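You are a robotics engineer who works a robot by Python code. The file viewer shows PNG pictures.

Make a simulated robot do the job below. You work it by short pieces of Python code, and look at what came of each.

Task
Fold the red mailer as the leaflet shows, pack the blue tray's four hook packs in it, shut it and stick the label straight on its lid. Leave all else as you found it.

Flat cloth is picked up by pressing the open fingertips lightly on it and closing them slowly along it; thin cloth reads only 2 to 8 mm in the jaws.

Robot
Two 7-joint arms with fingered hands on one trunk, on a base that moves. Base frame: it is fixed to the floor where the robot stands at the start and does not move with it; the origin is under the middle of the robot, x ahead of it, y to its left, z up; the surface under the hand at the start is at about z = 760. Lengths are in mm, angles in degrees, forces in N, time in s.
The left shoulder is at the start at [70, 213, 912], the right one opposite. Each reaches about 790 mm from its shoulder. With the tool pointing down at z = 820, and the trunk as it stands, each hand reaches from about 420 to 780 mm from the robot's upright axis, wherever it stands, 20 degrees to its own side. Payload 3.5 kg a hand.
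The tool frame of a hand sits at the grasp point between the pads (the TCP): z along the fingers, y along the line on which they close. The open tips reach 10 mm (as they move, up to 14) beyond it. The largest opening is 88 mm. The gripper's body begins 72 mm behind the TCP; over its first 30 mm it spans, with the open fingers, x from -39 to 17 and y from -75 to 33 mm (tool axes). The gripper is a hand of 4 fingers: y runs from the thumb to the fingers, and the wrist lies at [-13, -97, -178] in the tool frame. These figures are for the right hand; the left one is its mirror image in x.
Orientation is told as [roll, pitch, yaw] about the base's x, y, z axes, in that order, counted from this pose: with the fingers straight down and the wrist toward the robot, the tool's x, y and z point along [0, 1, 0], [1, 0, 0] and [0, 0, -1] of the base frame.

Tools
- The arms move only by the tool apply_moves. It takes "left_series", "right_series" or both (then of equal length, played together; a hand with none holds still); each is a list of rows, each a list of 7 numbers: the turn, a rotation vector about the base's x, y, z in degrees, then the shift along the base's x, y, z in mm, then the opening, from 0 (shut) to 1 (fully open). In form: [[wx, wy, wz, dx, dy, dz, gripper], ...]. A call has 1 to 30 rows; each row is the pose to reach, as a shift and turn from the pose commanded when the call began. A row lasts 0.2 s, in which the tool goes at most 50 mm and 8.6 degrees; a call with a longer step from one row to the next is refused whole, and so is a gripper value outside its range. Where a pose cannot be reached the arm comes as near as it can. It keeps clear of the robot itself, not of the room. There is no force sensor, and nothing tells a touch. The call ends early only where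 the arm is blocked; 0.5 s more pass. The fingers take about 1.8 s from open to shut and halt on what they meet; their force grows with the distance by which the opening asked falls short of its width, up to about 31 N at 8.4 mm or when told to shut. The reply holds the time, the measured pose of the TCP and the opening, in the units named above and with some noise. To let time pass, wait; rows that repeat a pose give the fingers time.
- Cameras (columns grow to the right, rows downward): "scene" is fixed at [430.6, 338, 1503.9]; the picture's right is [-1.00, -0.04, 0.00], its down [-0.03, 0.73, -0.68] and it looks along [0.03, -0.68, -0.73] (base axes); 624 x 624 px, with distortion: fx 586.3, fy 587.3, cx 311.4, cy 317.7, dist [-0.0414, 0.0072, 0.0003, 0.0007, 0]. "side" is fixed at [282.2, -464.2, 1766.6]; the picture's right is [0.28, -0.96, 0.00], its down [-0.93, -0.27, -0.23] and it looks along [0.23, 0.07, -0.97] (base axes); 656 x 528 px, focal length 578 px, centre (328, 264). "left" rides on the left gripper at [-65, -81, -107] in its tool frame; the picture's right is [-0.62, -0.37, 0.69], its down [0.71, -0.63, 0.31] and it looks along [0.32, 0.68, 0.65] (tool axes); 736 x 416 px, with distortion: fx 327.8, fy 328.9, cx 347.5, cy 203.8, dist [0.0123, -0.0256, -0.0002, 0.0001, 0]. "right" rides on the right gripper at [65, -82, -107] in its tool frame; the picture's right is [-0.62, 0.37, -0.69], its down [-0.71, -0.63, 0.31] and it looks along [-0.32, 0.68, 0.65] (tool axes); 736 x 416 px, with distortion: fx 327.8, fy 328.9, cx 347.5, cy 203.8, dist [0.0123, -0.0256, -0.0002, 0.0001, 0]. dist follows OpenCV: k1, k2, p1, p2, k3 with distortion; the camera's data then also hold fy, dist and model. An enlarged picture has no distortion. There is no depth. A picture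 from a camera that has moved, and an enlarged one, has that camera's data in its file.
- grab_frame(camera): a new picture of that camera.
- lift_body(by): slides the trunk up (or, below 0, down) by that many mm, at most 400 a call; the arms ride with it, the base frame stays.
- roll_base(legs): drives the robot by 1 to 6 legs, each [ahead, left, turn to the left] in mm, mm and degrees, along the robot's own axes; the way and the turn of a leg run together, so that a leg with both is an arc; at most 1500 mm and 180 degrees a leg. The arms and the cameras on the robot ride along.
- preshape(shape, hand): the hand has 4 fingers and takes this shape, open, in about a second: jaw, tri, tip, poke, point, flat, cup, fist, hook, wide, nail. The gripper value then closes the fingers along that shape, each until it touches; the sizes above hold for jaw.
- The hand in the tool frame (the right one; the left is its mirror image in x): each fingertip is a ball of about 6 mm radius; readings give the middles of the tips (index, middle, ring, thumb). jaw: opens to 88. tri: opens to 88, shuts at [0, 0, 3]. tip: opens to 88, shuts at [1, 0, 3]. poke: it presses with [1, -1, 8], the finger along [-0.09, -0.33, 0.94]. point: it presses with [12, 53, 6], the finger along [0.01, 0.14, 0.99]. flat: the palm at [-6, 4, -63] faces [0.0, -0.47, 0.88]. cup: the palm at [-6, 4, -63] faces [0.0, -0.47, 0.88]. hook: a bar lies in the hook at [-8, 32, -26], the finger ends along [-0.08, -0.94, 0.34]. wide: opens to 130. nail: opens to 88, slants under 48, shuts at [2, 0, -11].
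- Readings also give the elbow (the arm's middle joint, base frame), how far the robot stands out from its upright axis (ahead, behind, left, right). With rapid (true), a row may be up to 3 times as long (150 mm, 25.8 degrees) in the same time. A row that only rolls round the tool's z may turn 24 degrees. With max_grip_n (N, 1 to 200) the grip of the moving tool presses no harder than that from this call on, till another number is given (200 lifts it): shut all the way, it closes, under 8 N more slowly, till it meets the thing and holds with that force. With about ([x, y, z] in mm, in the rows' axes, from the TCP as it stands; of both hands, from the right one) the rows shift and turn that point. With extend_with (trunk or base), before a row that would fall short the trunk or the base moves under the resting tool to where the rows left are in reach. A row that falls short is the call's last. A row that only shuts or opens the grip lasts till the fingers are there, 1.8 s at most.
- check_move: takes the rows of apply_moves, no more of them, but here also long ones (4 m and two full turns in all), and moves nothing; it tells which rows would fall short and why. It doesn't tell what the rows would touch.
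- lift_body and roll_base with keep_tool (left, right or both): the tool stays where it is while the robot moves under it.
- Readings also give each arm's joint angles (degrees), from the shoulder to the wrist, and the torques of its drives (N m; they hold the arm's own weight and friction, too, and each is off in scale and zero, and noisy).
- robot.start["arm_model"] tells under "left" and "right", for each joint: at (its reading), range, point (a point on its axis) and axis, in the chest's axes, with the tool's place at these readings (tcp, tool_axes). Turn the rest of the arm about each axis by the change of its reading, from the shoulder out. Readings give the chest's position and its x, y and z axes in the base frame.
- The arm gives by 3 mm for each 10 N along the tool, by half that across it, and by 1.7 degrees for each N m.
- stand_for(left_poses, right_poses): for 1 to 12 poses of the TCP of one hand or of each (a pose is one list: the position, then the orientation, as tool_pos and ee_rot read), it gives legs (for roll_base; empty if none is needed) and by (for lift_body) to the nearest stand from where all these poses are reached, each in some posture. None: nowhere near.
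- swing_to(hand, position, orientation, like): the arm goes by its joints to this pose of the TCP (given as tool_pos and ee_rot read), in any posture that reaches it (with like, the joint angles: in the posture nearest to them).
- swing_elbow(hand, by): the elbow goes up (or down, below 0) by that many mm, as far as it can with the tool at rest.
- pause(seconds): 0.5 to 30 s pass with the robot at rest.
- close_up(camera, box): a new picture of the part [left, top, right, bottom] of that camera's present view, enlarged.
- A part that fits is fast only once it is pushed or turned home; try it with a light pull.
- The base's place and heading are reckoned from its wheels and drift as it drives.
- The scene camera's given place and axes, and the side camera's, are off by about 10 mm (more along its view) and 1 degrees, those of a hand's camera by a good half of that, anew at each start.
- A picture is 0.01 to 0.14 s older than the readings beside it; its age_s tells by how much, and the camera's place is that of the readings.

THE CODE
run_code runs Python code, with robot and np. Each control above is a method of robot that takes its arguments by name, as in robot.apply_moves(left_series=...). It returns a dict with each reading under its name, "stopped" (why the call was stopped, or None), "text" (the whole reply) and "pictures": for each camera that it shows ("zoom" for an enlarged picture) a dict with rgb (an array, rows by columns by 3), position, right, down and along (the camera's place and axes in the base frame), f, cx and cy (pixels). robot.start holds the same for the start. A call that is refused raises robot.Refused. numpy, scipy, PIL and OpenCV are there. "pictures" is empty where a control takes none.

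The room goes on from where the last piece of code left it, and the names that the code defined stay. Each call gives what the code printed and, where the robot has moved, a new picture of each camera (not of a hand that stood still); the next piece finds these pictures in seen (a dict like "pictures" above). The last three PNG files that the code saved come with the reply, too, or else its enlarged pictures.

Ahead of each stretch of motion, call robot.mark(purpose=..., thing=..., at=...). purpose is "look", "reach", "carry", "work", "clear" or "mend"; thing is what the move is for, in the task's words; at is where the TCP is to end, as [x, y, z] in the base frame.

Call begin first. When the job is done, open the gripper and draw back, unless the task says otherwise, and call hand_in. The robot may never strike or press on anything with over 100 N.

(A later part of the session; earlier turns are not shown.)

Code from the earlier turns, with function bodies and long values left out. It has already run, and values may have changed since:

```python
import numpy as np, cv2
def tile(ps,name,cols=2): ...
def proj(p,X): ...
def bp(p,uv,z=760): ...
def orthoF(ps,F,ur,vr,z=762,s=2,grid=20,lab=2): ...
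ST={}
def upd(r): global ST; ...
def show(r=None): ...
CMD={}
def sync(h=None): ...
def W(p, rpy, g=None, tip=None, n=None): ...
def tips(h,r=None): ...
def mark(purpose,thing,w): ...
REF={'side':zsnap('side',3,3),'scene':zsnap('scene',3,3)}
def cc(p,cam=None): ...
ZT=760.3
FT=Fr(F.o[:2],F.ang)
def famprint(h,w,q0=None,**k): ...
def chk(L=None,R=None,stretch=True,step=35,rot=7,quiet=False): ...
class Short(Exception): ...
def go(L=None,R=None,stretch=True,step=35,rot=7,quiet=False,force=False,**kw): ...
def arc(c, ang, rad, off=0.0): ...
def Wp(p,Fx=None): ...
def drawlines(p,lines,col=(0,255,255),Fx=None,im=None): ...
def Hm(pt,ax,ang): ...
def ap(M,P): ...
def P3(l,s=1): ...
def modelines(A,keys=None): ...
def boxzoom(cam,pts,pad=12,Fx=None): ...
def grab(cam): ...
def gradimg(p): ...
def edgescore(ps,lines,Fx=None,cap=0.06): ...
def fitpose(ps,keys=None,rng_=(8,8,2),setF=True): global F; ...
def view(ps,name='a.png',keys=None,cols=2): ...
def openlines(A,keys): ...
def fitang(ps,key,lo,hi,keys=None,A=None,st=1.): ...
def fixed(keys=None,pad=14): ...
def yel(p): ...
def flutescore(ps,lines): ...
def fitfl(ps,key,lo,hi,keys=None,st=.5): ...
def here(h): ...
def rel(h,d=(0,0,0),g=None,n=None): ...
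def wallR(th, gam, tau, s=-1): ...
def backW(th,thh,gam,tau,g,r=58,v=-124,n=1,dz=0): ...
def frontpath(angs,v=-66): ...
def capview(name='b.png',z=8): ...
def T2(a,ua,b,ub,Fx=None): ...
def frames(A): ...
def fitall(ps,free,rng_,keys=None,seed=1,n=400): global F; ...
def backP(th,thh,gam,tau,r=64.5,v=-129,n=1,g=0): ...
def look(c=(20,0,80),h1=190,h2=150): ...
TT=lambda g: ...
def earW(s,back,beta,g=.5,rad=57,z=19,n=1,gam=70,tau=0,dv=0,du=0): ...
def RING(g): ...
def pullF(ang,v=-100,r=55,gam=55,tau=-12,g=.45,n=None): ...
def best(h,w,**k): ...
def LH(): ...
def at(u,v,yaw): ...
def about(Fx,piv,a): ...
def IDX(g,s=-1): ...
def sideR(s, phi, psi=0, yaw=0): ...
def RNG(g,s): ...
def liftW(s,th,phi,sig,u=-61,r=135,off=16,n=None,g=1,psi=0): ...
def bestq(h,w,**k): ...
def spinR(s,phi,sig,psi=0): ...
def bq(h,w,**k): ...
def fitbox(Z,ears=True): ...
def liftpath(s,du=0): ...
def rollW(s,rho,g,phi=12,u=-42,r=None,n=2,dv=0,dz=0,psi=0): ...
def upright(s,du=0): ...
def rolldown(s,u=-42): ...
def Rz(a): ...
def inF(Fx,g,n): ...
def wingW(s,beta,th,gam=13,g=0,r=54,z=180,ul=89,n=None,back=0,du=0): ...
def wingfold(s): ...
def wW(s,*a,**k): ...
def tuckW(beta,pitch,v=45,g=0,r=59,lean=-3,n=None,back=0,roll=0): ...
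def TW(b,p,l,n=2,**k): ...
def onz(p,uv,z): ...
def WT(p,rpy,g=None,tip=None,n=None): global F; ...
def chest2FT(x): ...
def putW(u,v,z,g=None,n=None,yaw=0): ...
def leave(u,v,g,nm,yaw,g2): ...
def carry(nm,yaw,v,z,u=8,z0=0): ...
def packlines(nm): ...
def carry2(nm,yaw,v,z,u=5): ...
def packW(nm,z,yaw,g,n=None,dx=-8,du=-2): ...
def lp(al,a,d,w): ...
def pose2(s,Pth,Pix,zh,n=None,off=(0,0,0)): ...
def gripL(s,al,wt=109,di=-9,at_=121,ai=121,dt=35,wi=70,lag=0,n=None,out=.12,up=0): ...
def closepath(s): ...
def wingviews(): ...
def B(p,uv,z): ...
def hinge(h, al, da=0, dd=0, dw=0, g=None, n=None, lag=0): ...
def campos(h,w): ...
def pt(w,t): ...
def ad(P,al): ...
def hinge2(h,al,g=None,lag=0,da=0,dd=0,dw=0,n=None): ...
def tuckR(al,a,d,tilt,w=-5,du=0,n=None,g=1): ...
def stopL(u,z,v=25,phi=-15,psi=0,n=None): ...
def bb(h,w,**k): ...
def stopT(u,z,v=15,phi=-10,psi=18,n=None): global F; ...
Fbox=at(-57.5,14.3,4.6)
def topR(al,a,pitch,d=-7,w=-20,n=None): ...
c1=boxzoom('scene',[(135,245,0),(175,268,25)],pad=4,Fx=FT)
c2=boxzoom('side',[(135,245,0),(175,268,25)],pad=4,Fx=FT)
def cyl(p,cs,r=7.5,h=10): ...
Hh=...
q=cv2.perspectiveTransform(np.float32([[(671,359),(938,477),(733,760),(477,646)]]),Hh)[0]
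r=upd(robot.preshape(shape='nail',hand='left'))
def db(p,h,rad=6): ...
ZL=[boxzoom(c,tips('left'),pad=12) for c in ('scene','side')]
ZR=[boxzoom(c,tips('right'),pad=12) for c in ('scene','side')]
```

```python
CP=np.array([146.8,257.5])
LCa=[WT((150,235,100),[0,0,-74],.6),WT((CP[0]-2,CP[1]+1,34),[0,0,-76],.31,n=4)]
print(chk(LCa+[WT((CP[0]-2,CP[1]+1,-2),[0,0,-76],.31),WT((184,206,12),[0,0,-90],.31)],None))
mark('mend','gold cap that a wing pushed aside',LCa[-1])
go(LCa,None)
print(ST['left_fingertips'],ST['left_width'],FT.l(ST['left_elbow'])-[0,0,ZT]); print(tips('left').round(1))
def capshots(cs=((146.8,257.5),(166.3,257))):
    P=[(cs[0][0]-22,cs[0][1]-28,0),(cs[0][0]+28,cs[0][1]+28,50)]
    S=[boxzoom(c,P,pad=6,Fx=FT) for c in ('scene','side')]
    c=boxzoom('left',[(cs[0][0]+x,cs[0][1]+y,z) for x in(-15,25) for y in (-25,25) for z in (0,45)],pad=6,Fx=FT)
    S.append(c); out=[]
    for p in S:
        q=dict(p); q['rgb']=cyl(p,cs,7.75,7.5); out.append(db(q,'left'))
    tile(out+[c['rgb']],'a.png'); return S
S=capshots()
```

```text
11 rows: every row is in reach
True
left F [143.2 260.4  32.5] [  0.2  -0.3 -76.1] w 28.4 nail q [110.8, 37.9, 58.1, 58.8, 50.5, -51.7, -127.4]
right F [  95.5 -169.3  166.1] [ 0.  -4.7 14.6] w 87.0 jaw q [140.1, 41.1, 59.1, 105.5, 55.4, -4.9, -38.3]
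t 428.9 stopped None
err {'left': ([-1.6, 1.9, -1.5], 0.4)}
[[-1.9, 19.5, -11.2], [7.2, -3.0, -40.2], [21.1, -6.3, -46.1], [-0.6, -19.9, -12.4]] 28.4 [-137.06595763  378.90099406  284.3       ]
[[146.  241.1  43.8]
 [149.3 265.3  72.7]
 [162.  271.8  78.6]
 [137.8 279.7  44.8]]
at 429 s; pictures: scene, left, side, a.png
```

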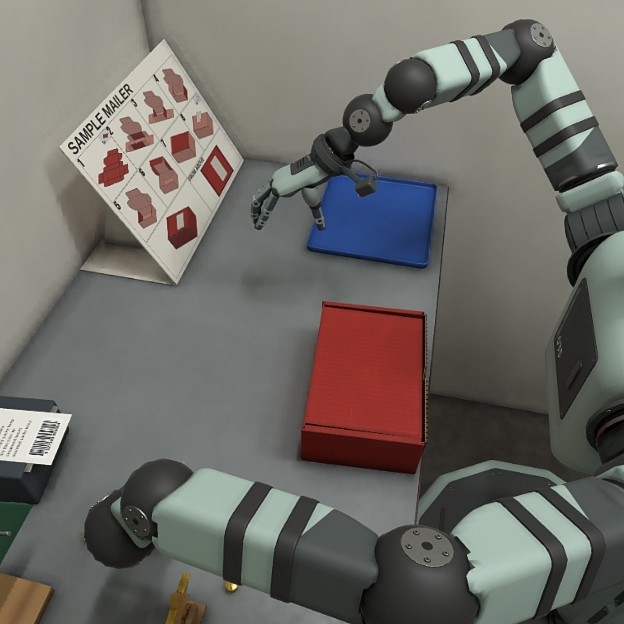

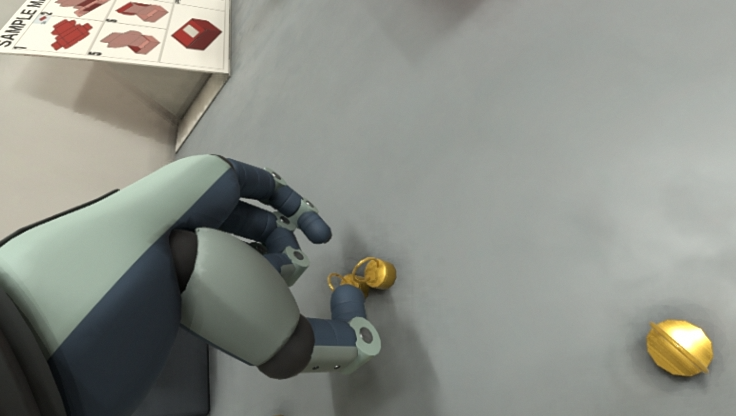

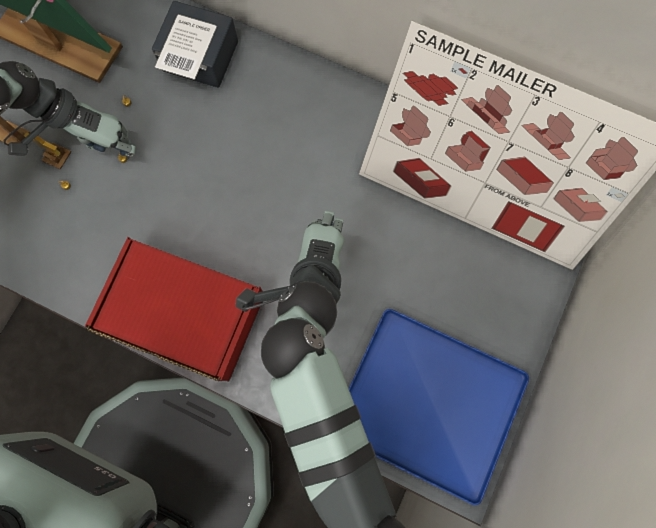

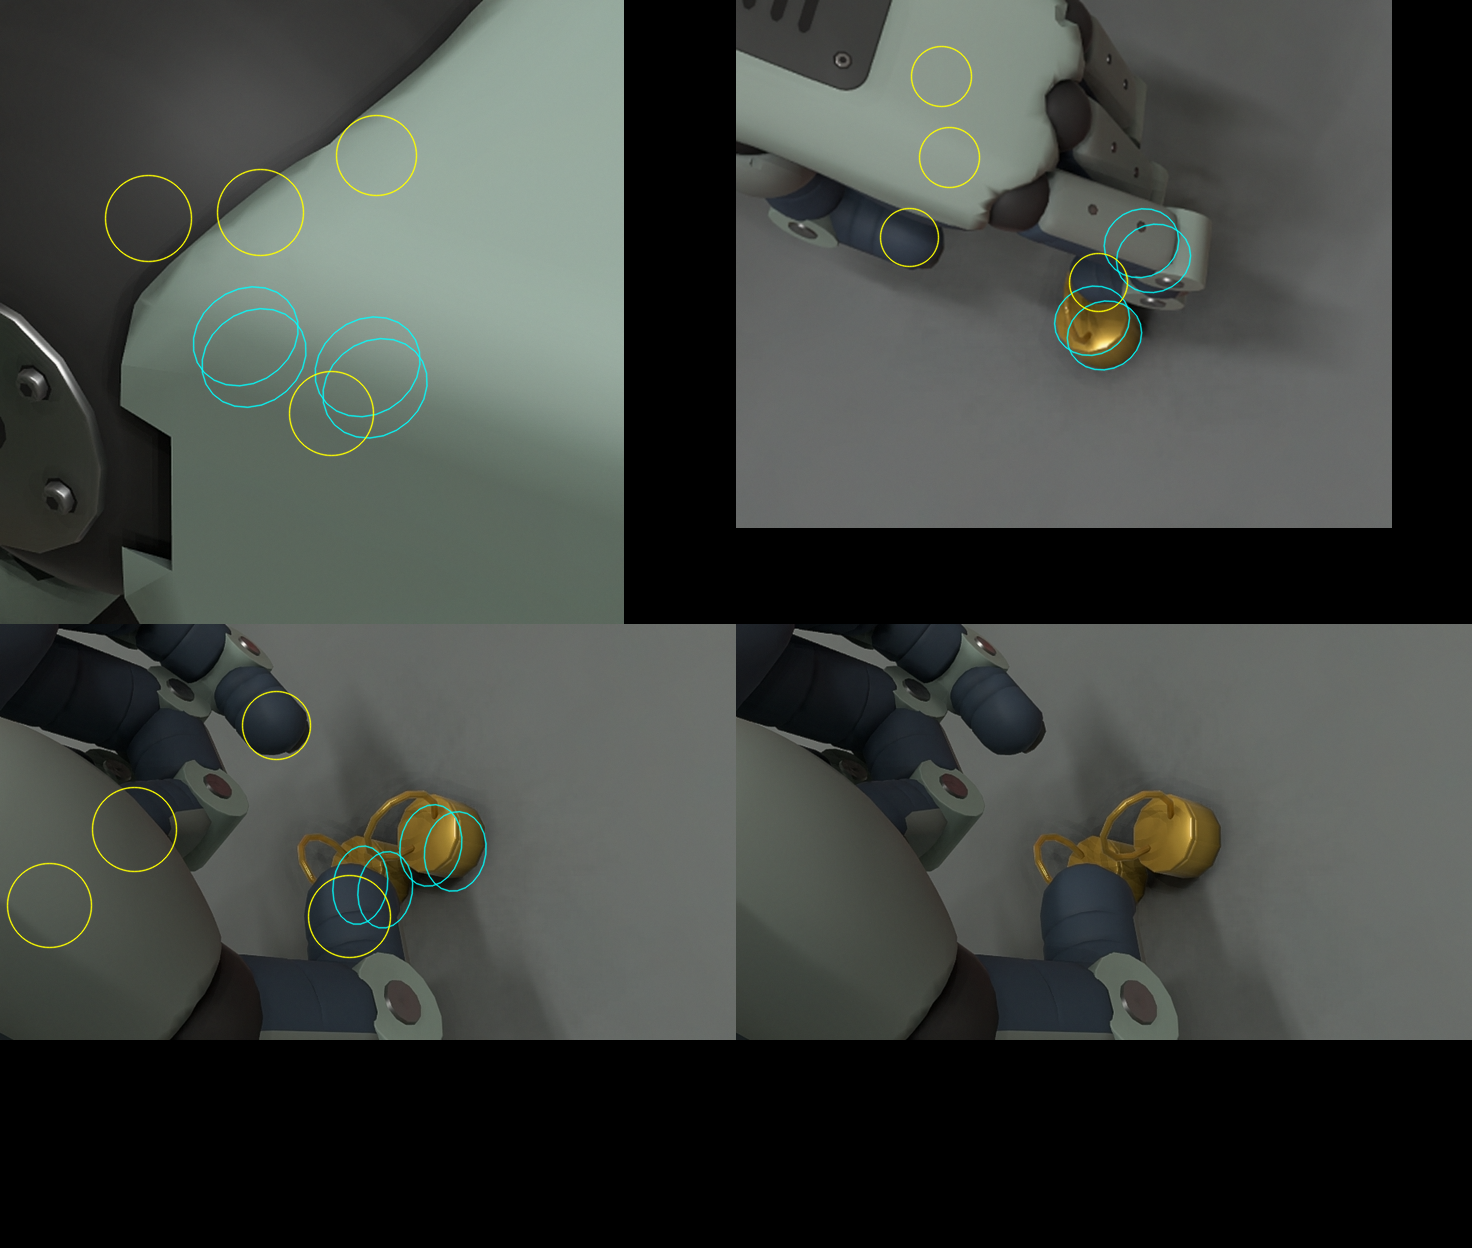

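```python
t=tips('left'); mid=(t[0]+t[3])/2; d=np.array([146.8,256.8,6.8])-mid; print(d)
LD=[rel('left',(d[0],d[1],-12),n=1),rel('left',(d[0],d[1],d[2]+8),n=2),rel('left',d,n=2)]
mark('mend','gold cap that a wing pushed aside',LD[-1])
go(LD,None)
print(tips('left').round(1)); S=capshots()
```

```text
[  4.90297154  -3.58817906 -37.49435591]
left F [149.4 253.6  -4.8] [  0.2  -0.3 -76.2] w 28.5 nail q [105.6, 36.8, 58.5, 57.3, 46.0, -49.9, -126.6]
right F [  95.5 -169.3  166.1] [ 0.  -4.7 14.6] w 87.0 jaw q [140.1, 41.1, 59.1, 105.6, 55.4, -4.8, -38.3]
t 430.3 stopped None
err {'left': ([-0.3, -1.3, -1.3], 0.4)}
[[152.1 234.3   6.5]
 [155.4 258.4  35.4]
 [168.1 265.   41.3]
 [144.  272.9   7.5]]
at 430 s; pictures: scene, left, side, a.png
```

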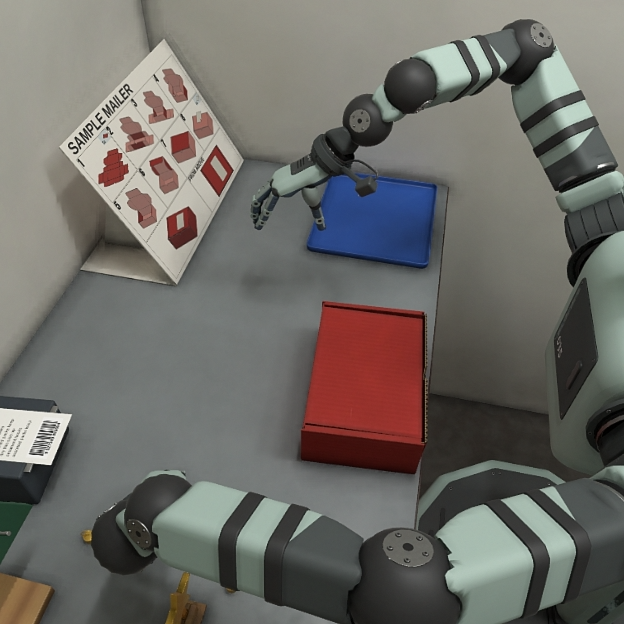

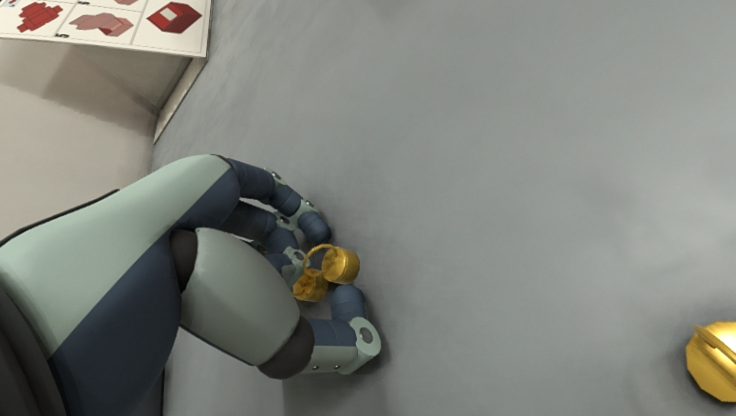

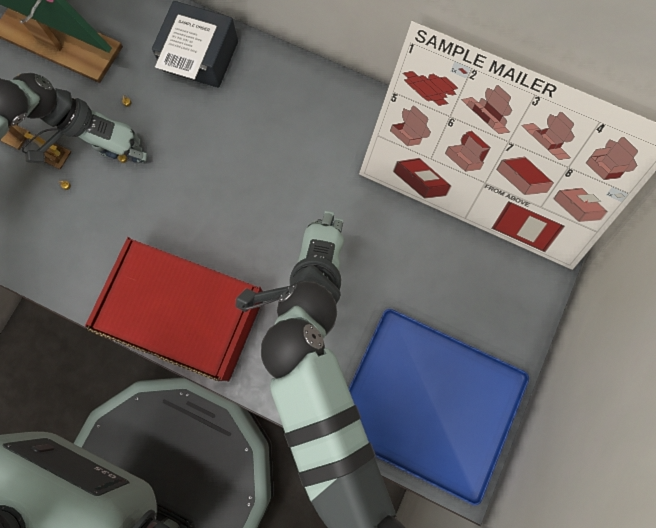

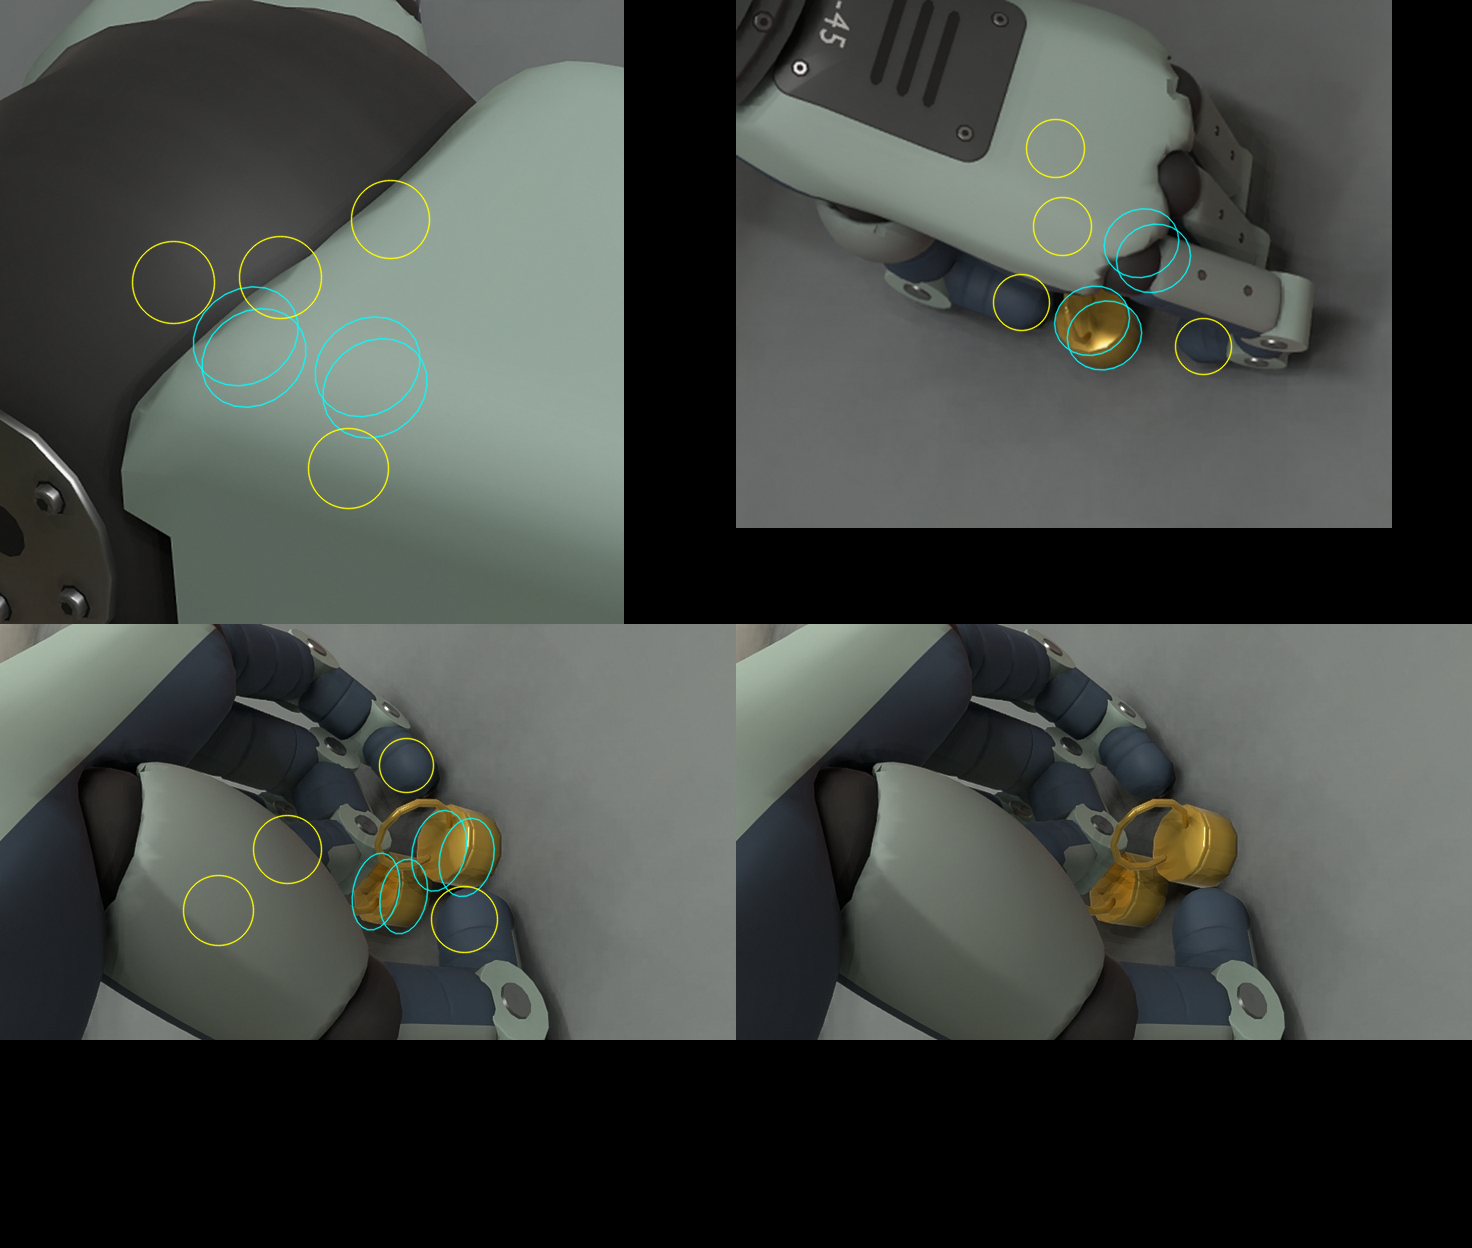

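```python
mark('mend','gold cap that a wing pushed aside',rel('left',(-.8,2.5,-.6)))
go([rel('left',(-.8,2.5,-.6),g=.29,n=1),rel('left',(-.8,2.5,-.6),g=0,n=1)],None,max_grip_n=5)
print(tips('left').round(1))
go([rel('left',(0,0,6),n=1),rel('left',(0,-1,13),n=1)],None)
print(tips('left').round(1)); S=capshots()
```

```text
left F [150.  256.1  -4.8] [  0.3  -0.3 -76.2] w 10.9 nail q [105.7, 36.8, 58.2, 56.9, 45.9, -50.3, -126.8]
right F [  95.5 -169.6  166.1] [ 0.  -4.7 14.6] w 87.0 jaw q [140.1, 41.1, 59.1, 105.5, 55.4, -4.8, -38.3]
t 431.7 stopped None
err {'left': ([1.1, -1.4, -0.7], 0.5)}
[[149.  246.2   4.8]
 [156.  260.8  35.4]
 [168.7 267.4  41.4]
 [145.5 269.6   6.3]]
left F [147.7 255.7   9.4] [  0.3  -0.3 -76.1] w 0.2 nail q [106.1, 36.9, 61.0, 56.3, 50.7, -49.8, -129.4]
right F [  95.5 -169.3  166. ] [ 0.1 -4.6 14.6] w 87.0 jaw q [140.0, 41.1, 59.0, 105.7, 55.3, -4.7, -38.2]
t 432.6 stopped None
err {'left': ([-1.2, -0.7, 0.5], 0.4)}
[[145.9 250.3  18.9]
 [153.7 260.5  49.6]
 [166.4 267.1  55.6]
 [144.  262.8  20.5]]
at 433 s; pictures: scene, left, side, a.png
```

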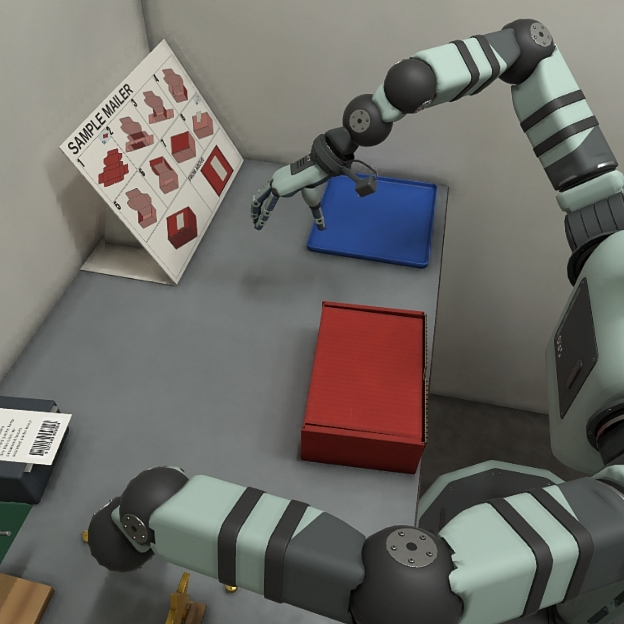

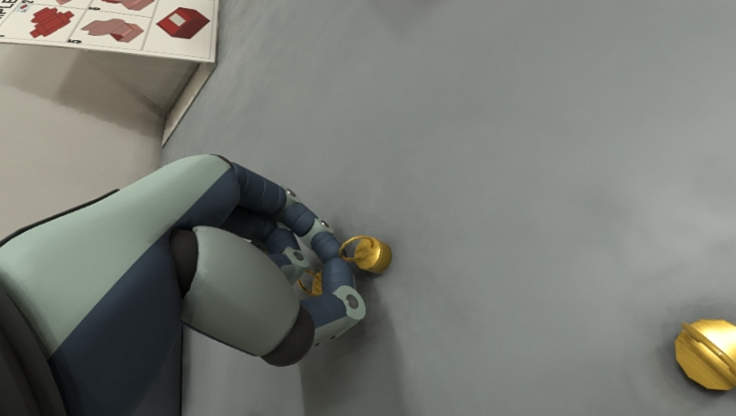

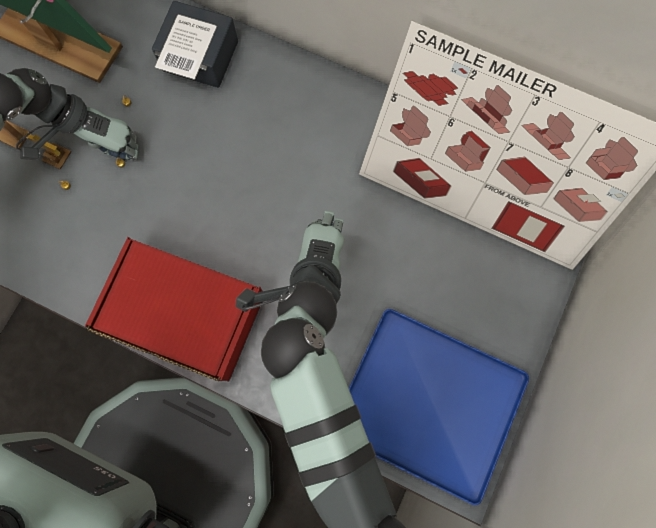

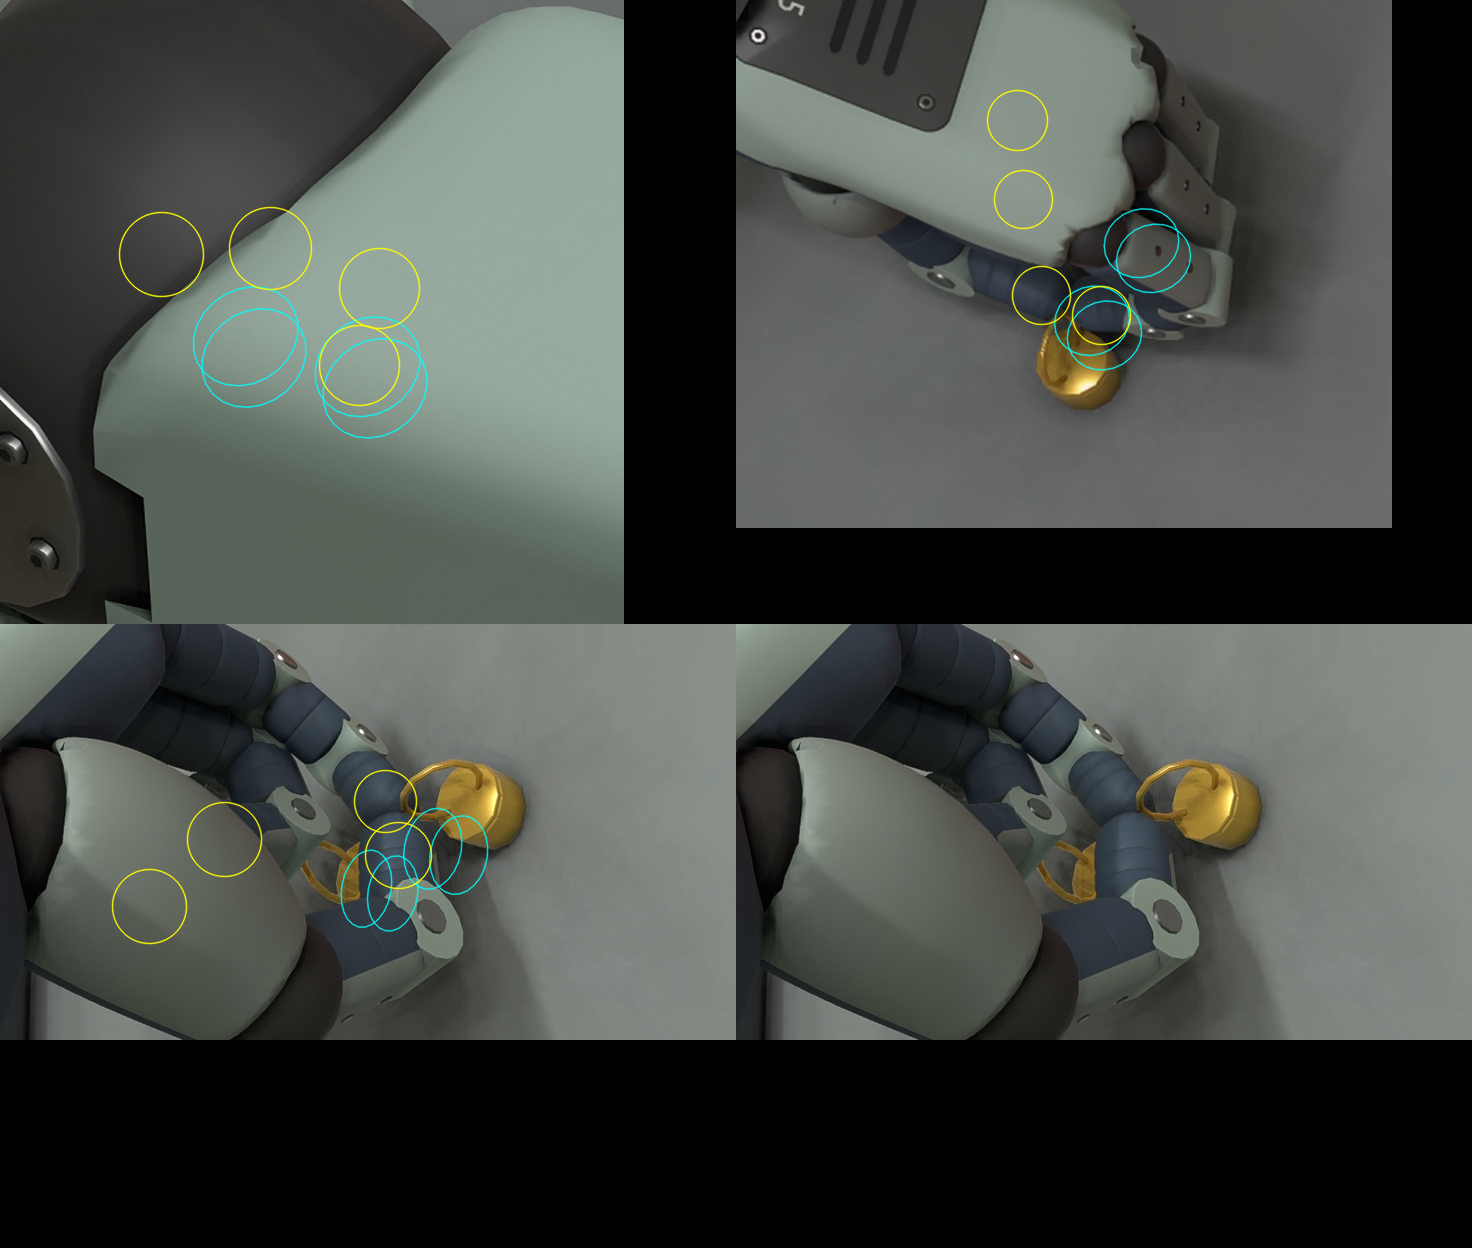

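```python
print('cap now',FT.l(bp(cc(S[1]),(337,357),ZT+7.5))[:2].round(1),FT.l(bp(cc(S[2]),(470,180),ZT+7.5))[:2].round(1))
LU=[rel('left',(4,0,14),g=.08,n=1),rel('left',(-8,0,42),g=.3,n=1)]
mark('mend','gold cap that a wing pushed aside',LU[-1])
go(LU,None,quiet=True)
r=upd(robot.preshape(shape='tri',hand='left')); CMD['left'][2]=1.0
show(); print(ST['left_fingertips']); print(tips('left').round(1))
S=capshots(((138,256.5),(166.3,257)))
```

```text
cap now [138.  256.8] [135.2 254.1]
left F [138.  257.   48.2] [  0.2  -0.3 -76.2] w 80.1 tri q [112.1, 38.2, 60.1, 59.6, 53.8, -51.1, -128.1]
right F [  96.1 -171.   166.5] [ 0.1 -4.8 14.7] w 87.0 jaw q [140.0, 41.1, 59.1, 105.7, 55.3, -4.7, -38.3]
t 434.6 stopped None
[[-3.8, 48.5, 2.6], [7.4, 46.0, 2.6], [21.1, -6.3, -46.1], [-1.1, -49.3, 1.6]]
[[145.9 209.   45.8]
 [156.2 214.1  45.9]
 [156.8 268.3  94.3]
 [125.1 304.6  46.3]]
at 435 s; pictures: scene, left, side, a.png
```

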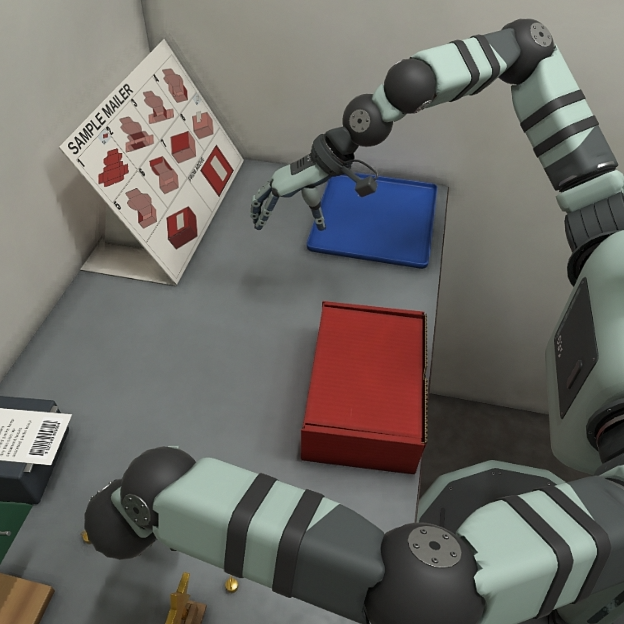

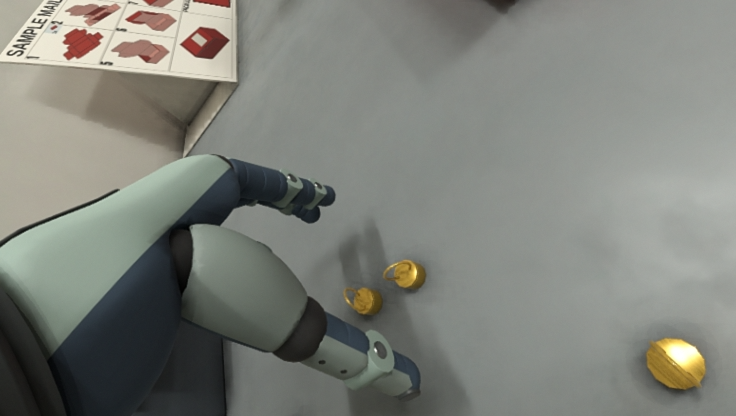

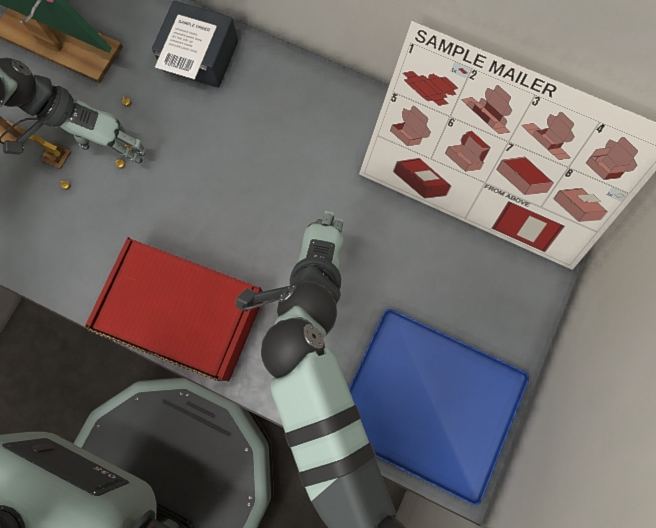

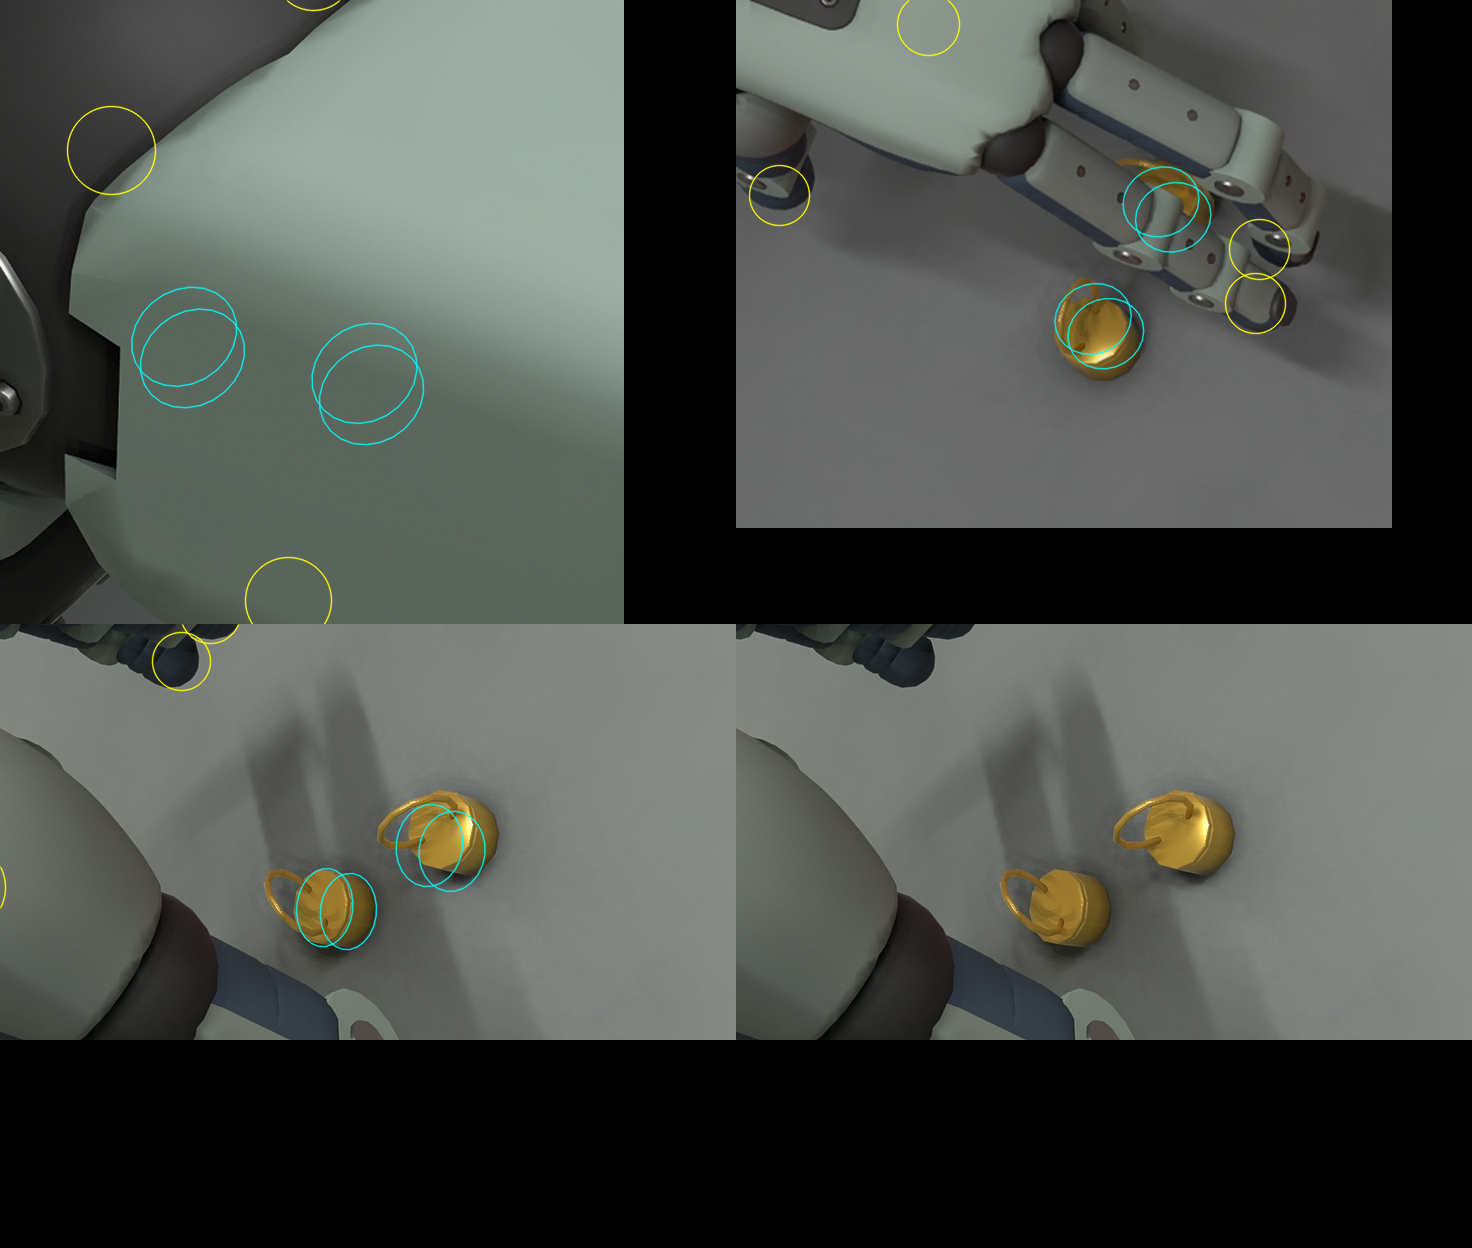

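```python
now=cc(boxzoom('side',[(115,235,0),(160,280,25)],pad=4,Fx=FT))
a=orthoF([cc(p) for p in REF['side']],FT,(165,210),(185,230),z=ZT+7.5,s=14)
b=orthoF([now],FT,(115,160),(235,280),z=ZT+7.5,s=14)
c=orthoF([cc(S[2])],FT,(115,160),(235,280),z=ZT+7.5,s=14)
try:
    d=orthoF([cc(p) for p in REF['scene']],FT,(165,210),(185,230),z=ZT+7.5,s=14)
except Exception as e: print(e); d=a
tile([a,b,d,c],'b.png')
```

```text
at 435 s; pictures: b.png
```

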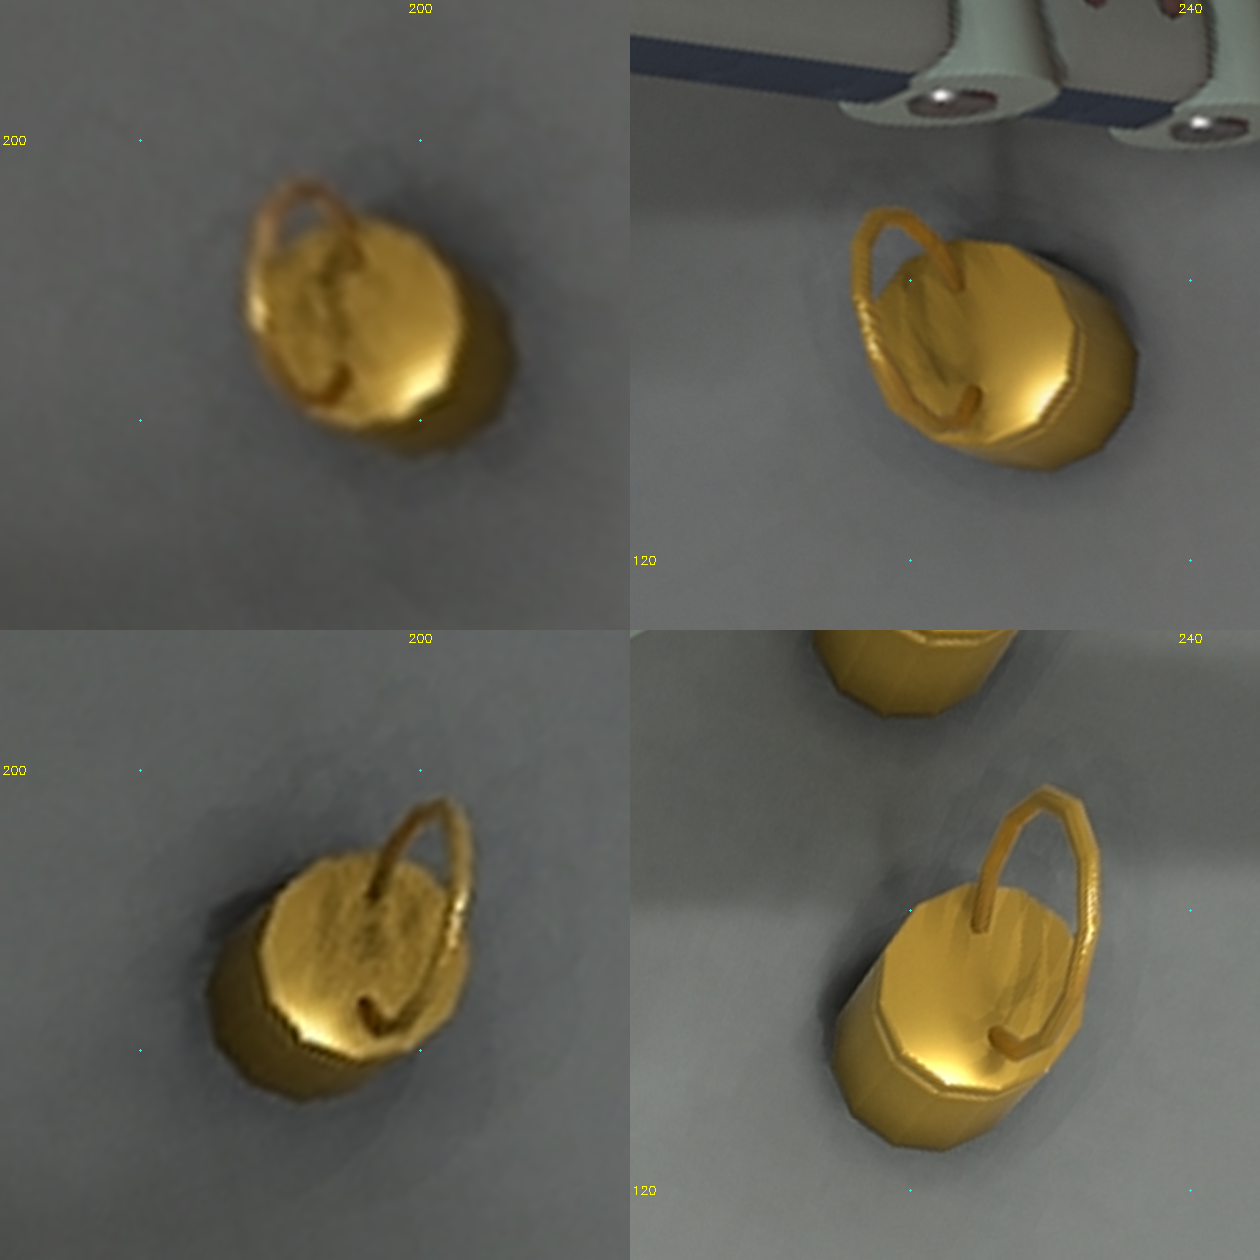

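```python
NEST=(1.3,0.8,2.6)
LD=[WT((135.2,255.3,34),[0,0,-76],.55,tip=NEST,n=2),WT((135.2,255.3,20),[0,0,-76],.34,tip=NEST,n=3),WT((135.2,256,6.6),[0,0,-76],.32,tip=NEST,n=3)]
mark('mend','gold cap that a wing pushed aside',LD[-1])
go(LD,None,max_grip_n=200)
print(ST['left_fingertips']); print(tips('left').round(1)); S=capshots(((135.3,255.3),(166.3,257)))
```

```text
left F [133.9 256.5   9.3] [  0.2  -0.3 -76.2] w 29.2 tri q [107.6, 40.6, 61.3, 63.0, 49.7, -47.0, -127.2]
right F [  95.9 -171.1  166.6] [ 0.1 -4.8 14.7] w 87.0 jaw q [140.0, 41.1, 59.0, 105.6, 55.3, -4.7, -38.3]
t 437.2 stopped None
err {'left': ([0.2, 0.1, 0.1], 0.4)}
[[-6.7, 19.1, 2.9], [8.0, 19.5, 2.1], [21.1, -6.3, -46.1], [0.5, -20.2, 2.2]]
[[132.  236.4   6.5]
 [146.4 239.5   7.3]
 [152.7 267.9  55.4]
 [129.6 276.3   7. ]]
at 437 s; pictures: scene, left, side, a.png
```

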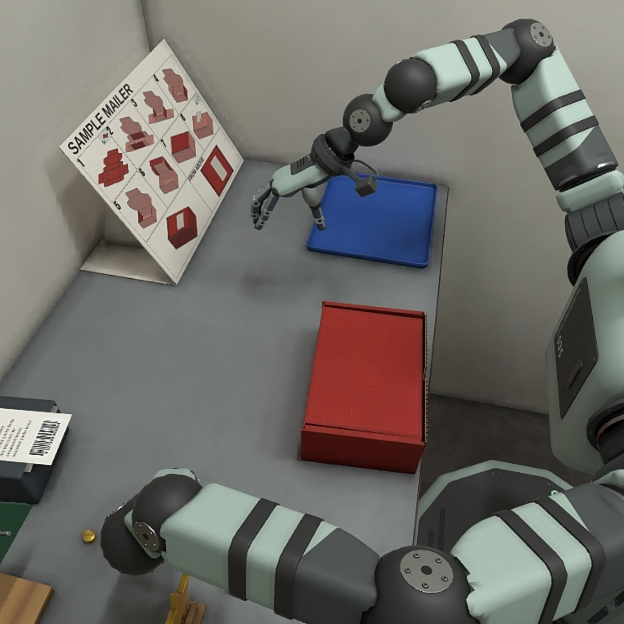

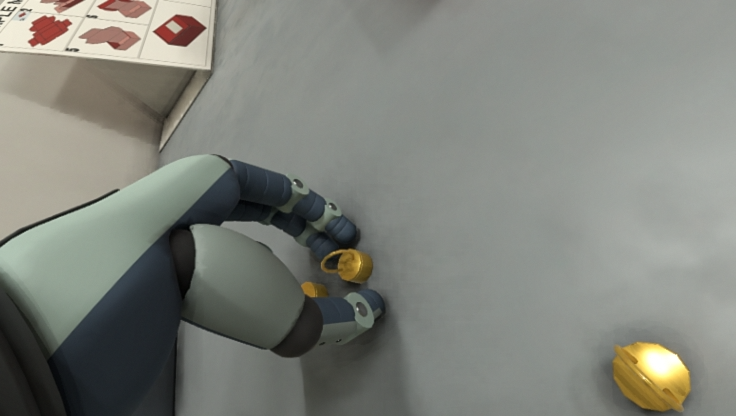

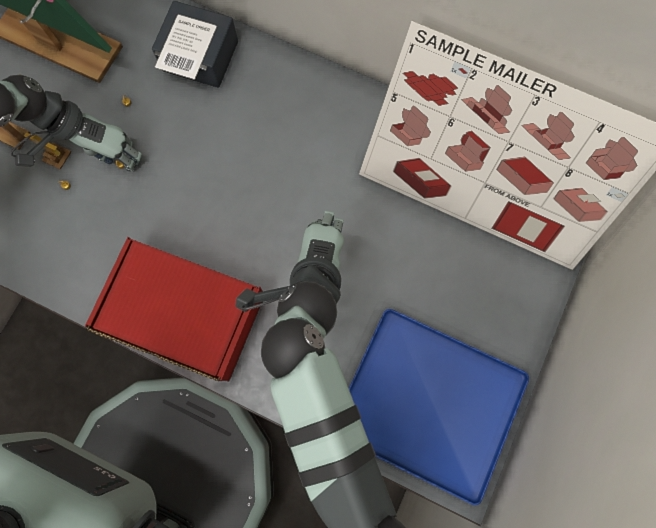

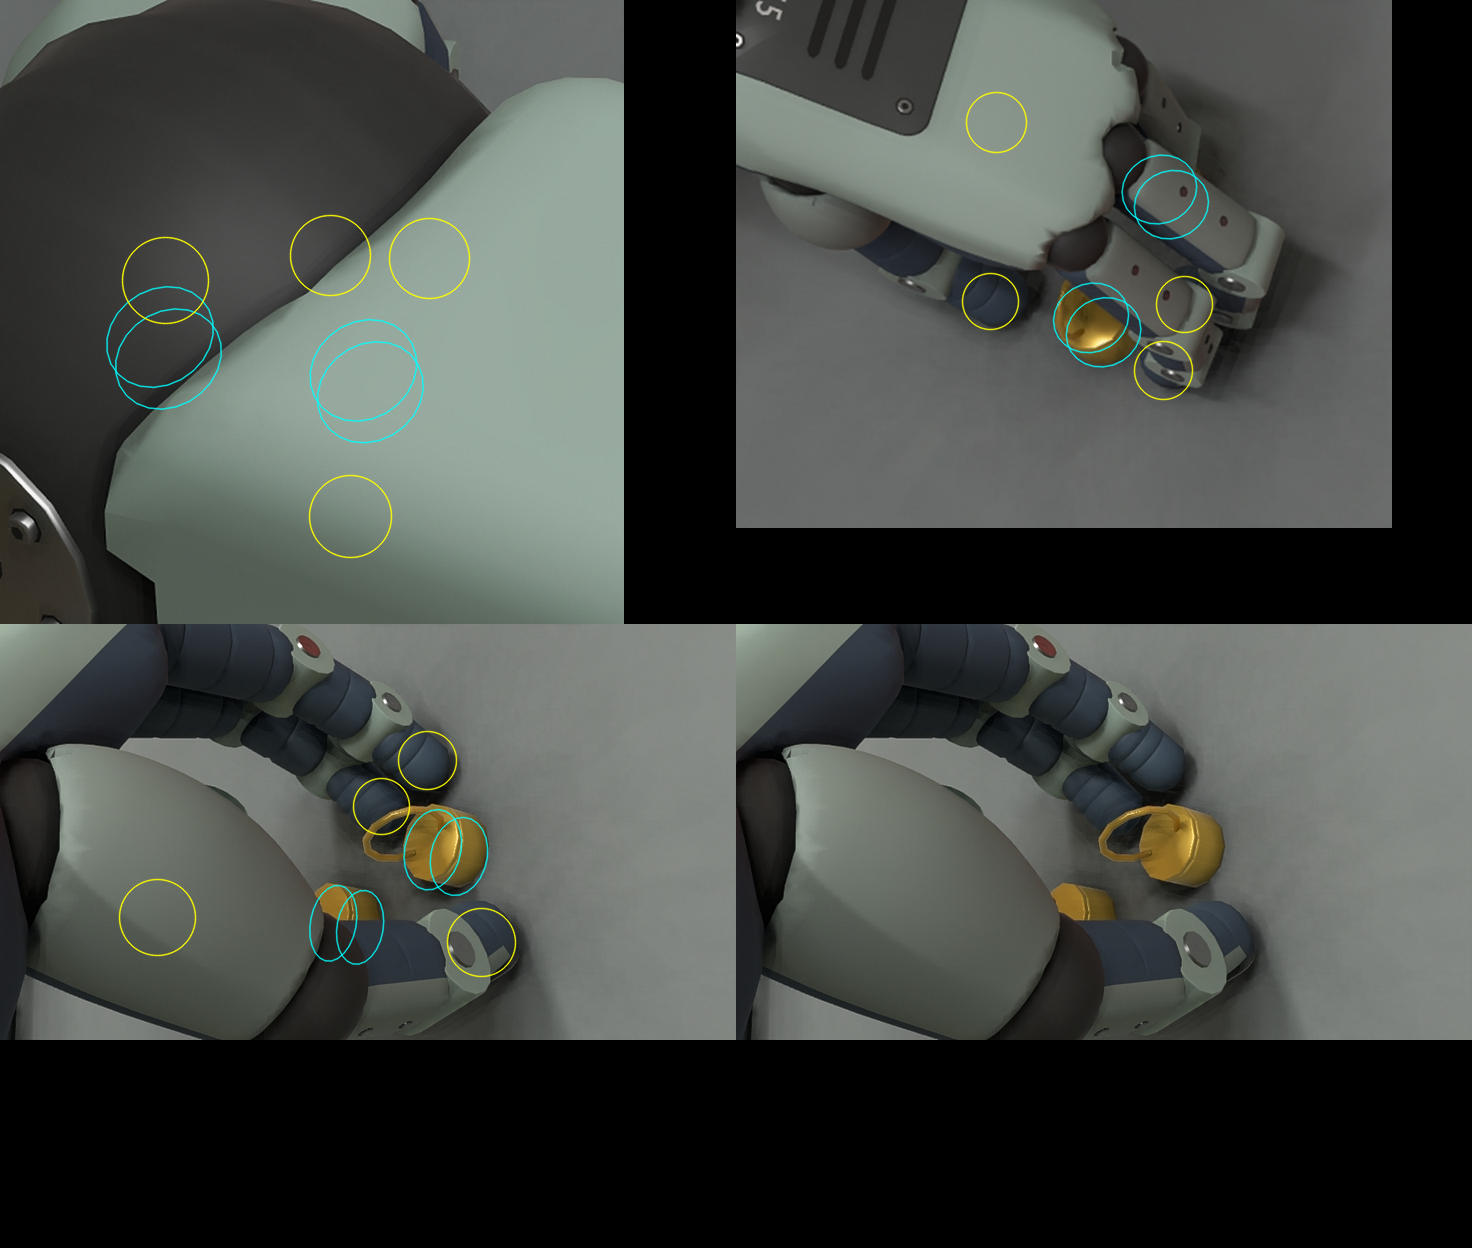

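```python
mark('mend','gold cap that a wing pushed aside',rel('left',(0,0,8)))
go([rel('left',(0,0,-1.0),g=.27,n=1),rel('left',(0,0,-1.0),g=0,n=1)],None,max_grip_n=4)
print(ST['left_fingertips']); print(tips('left').round(1))
if ST['left_width']>8:
    go([rel('left',(0,0,4),n=1),rel('left',(0,-1,9),n=1)],None)
print(ST['left_fingertips']); print(tips('left').round(1)); S=capshots(((135.3,255.3),(166.3,257)))
```

```text
left F [134.  257.1   8.8] [  0.2  -0.2 -76.1] w 24.9 tri q [107.6, 40.5, 61.2, 62.9, 49.7, -46.9, -127.2]
right F [  96.1 -171.   166.4] [ 0.1 -4.8 14.7] w 87.0 jaw q [139.9, 41.1, 59.0, 105.6, 55.3, -4.7, -38.3]
t 438.1 stopped None
err {'left': ([0.3, 0.6, 0.6], 0.3)}
[[-7.3, 15.2, 1.5], [8.6, 15.8, 2.2], [21.2, -6.3, -49.7], [-0.3, -15.4, 2.9]]
[[130.6 240.5   7.3]
 [146.2 243.8   6.7]
 [152.9 268.4  58.6]
 [130.  271.9   5.8]]
left F [133.5 254.6  15.8] [  0.2  -0.3 -76.1] w 12.6 tri q [108.7, 40.5, 61.1, 63.3, 50.2, -47.3, -126.8]
right F [  96.  -171.   166.6] [ 0.1 -4.8 14.7] w 87.0 jaw q [140.0, 41.1, 59.1, 105.6, 55.3, -4.7, -38.3]
t 439.1 stopped None
err {'left': ([-0.2, -0.8, -1.4], 0.4)}
[[-7.2, 11.5, 4.2], [7.7, 13.2, 2.8], [21.0, -5.9, -46.9], [-0.8, -12.0, 2.0]]
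[[129.3 241.7  11.6]
 [144.2 243.7  13.1]
 [152.2 265.6  62.7]
 [129.8 266.1  13.7]]
at 439 s; pictures: scene, left, side, a.png
```

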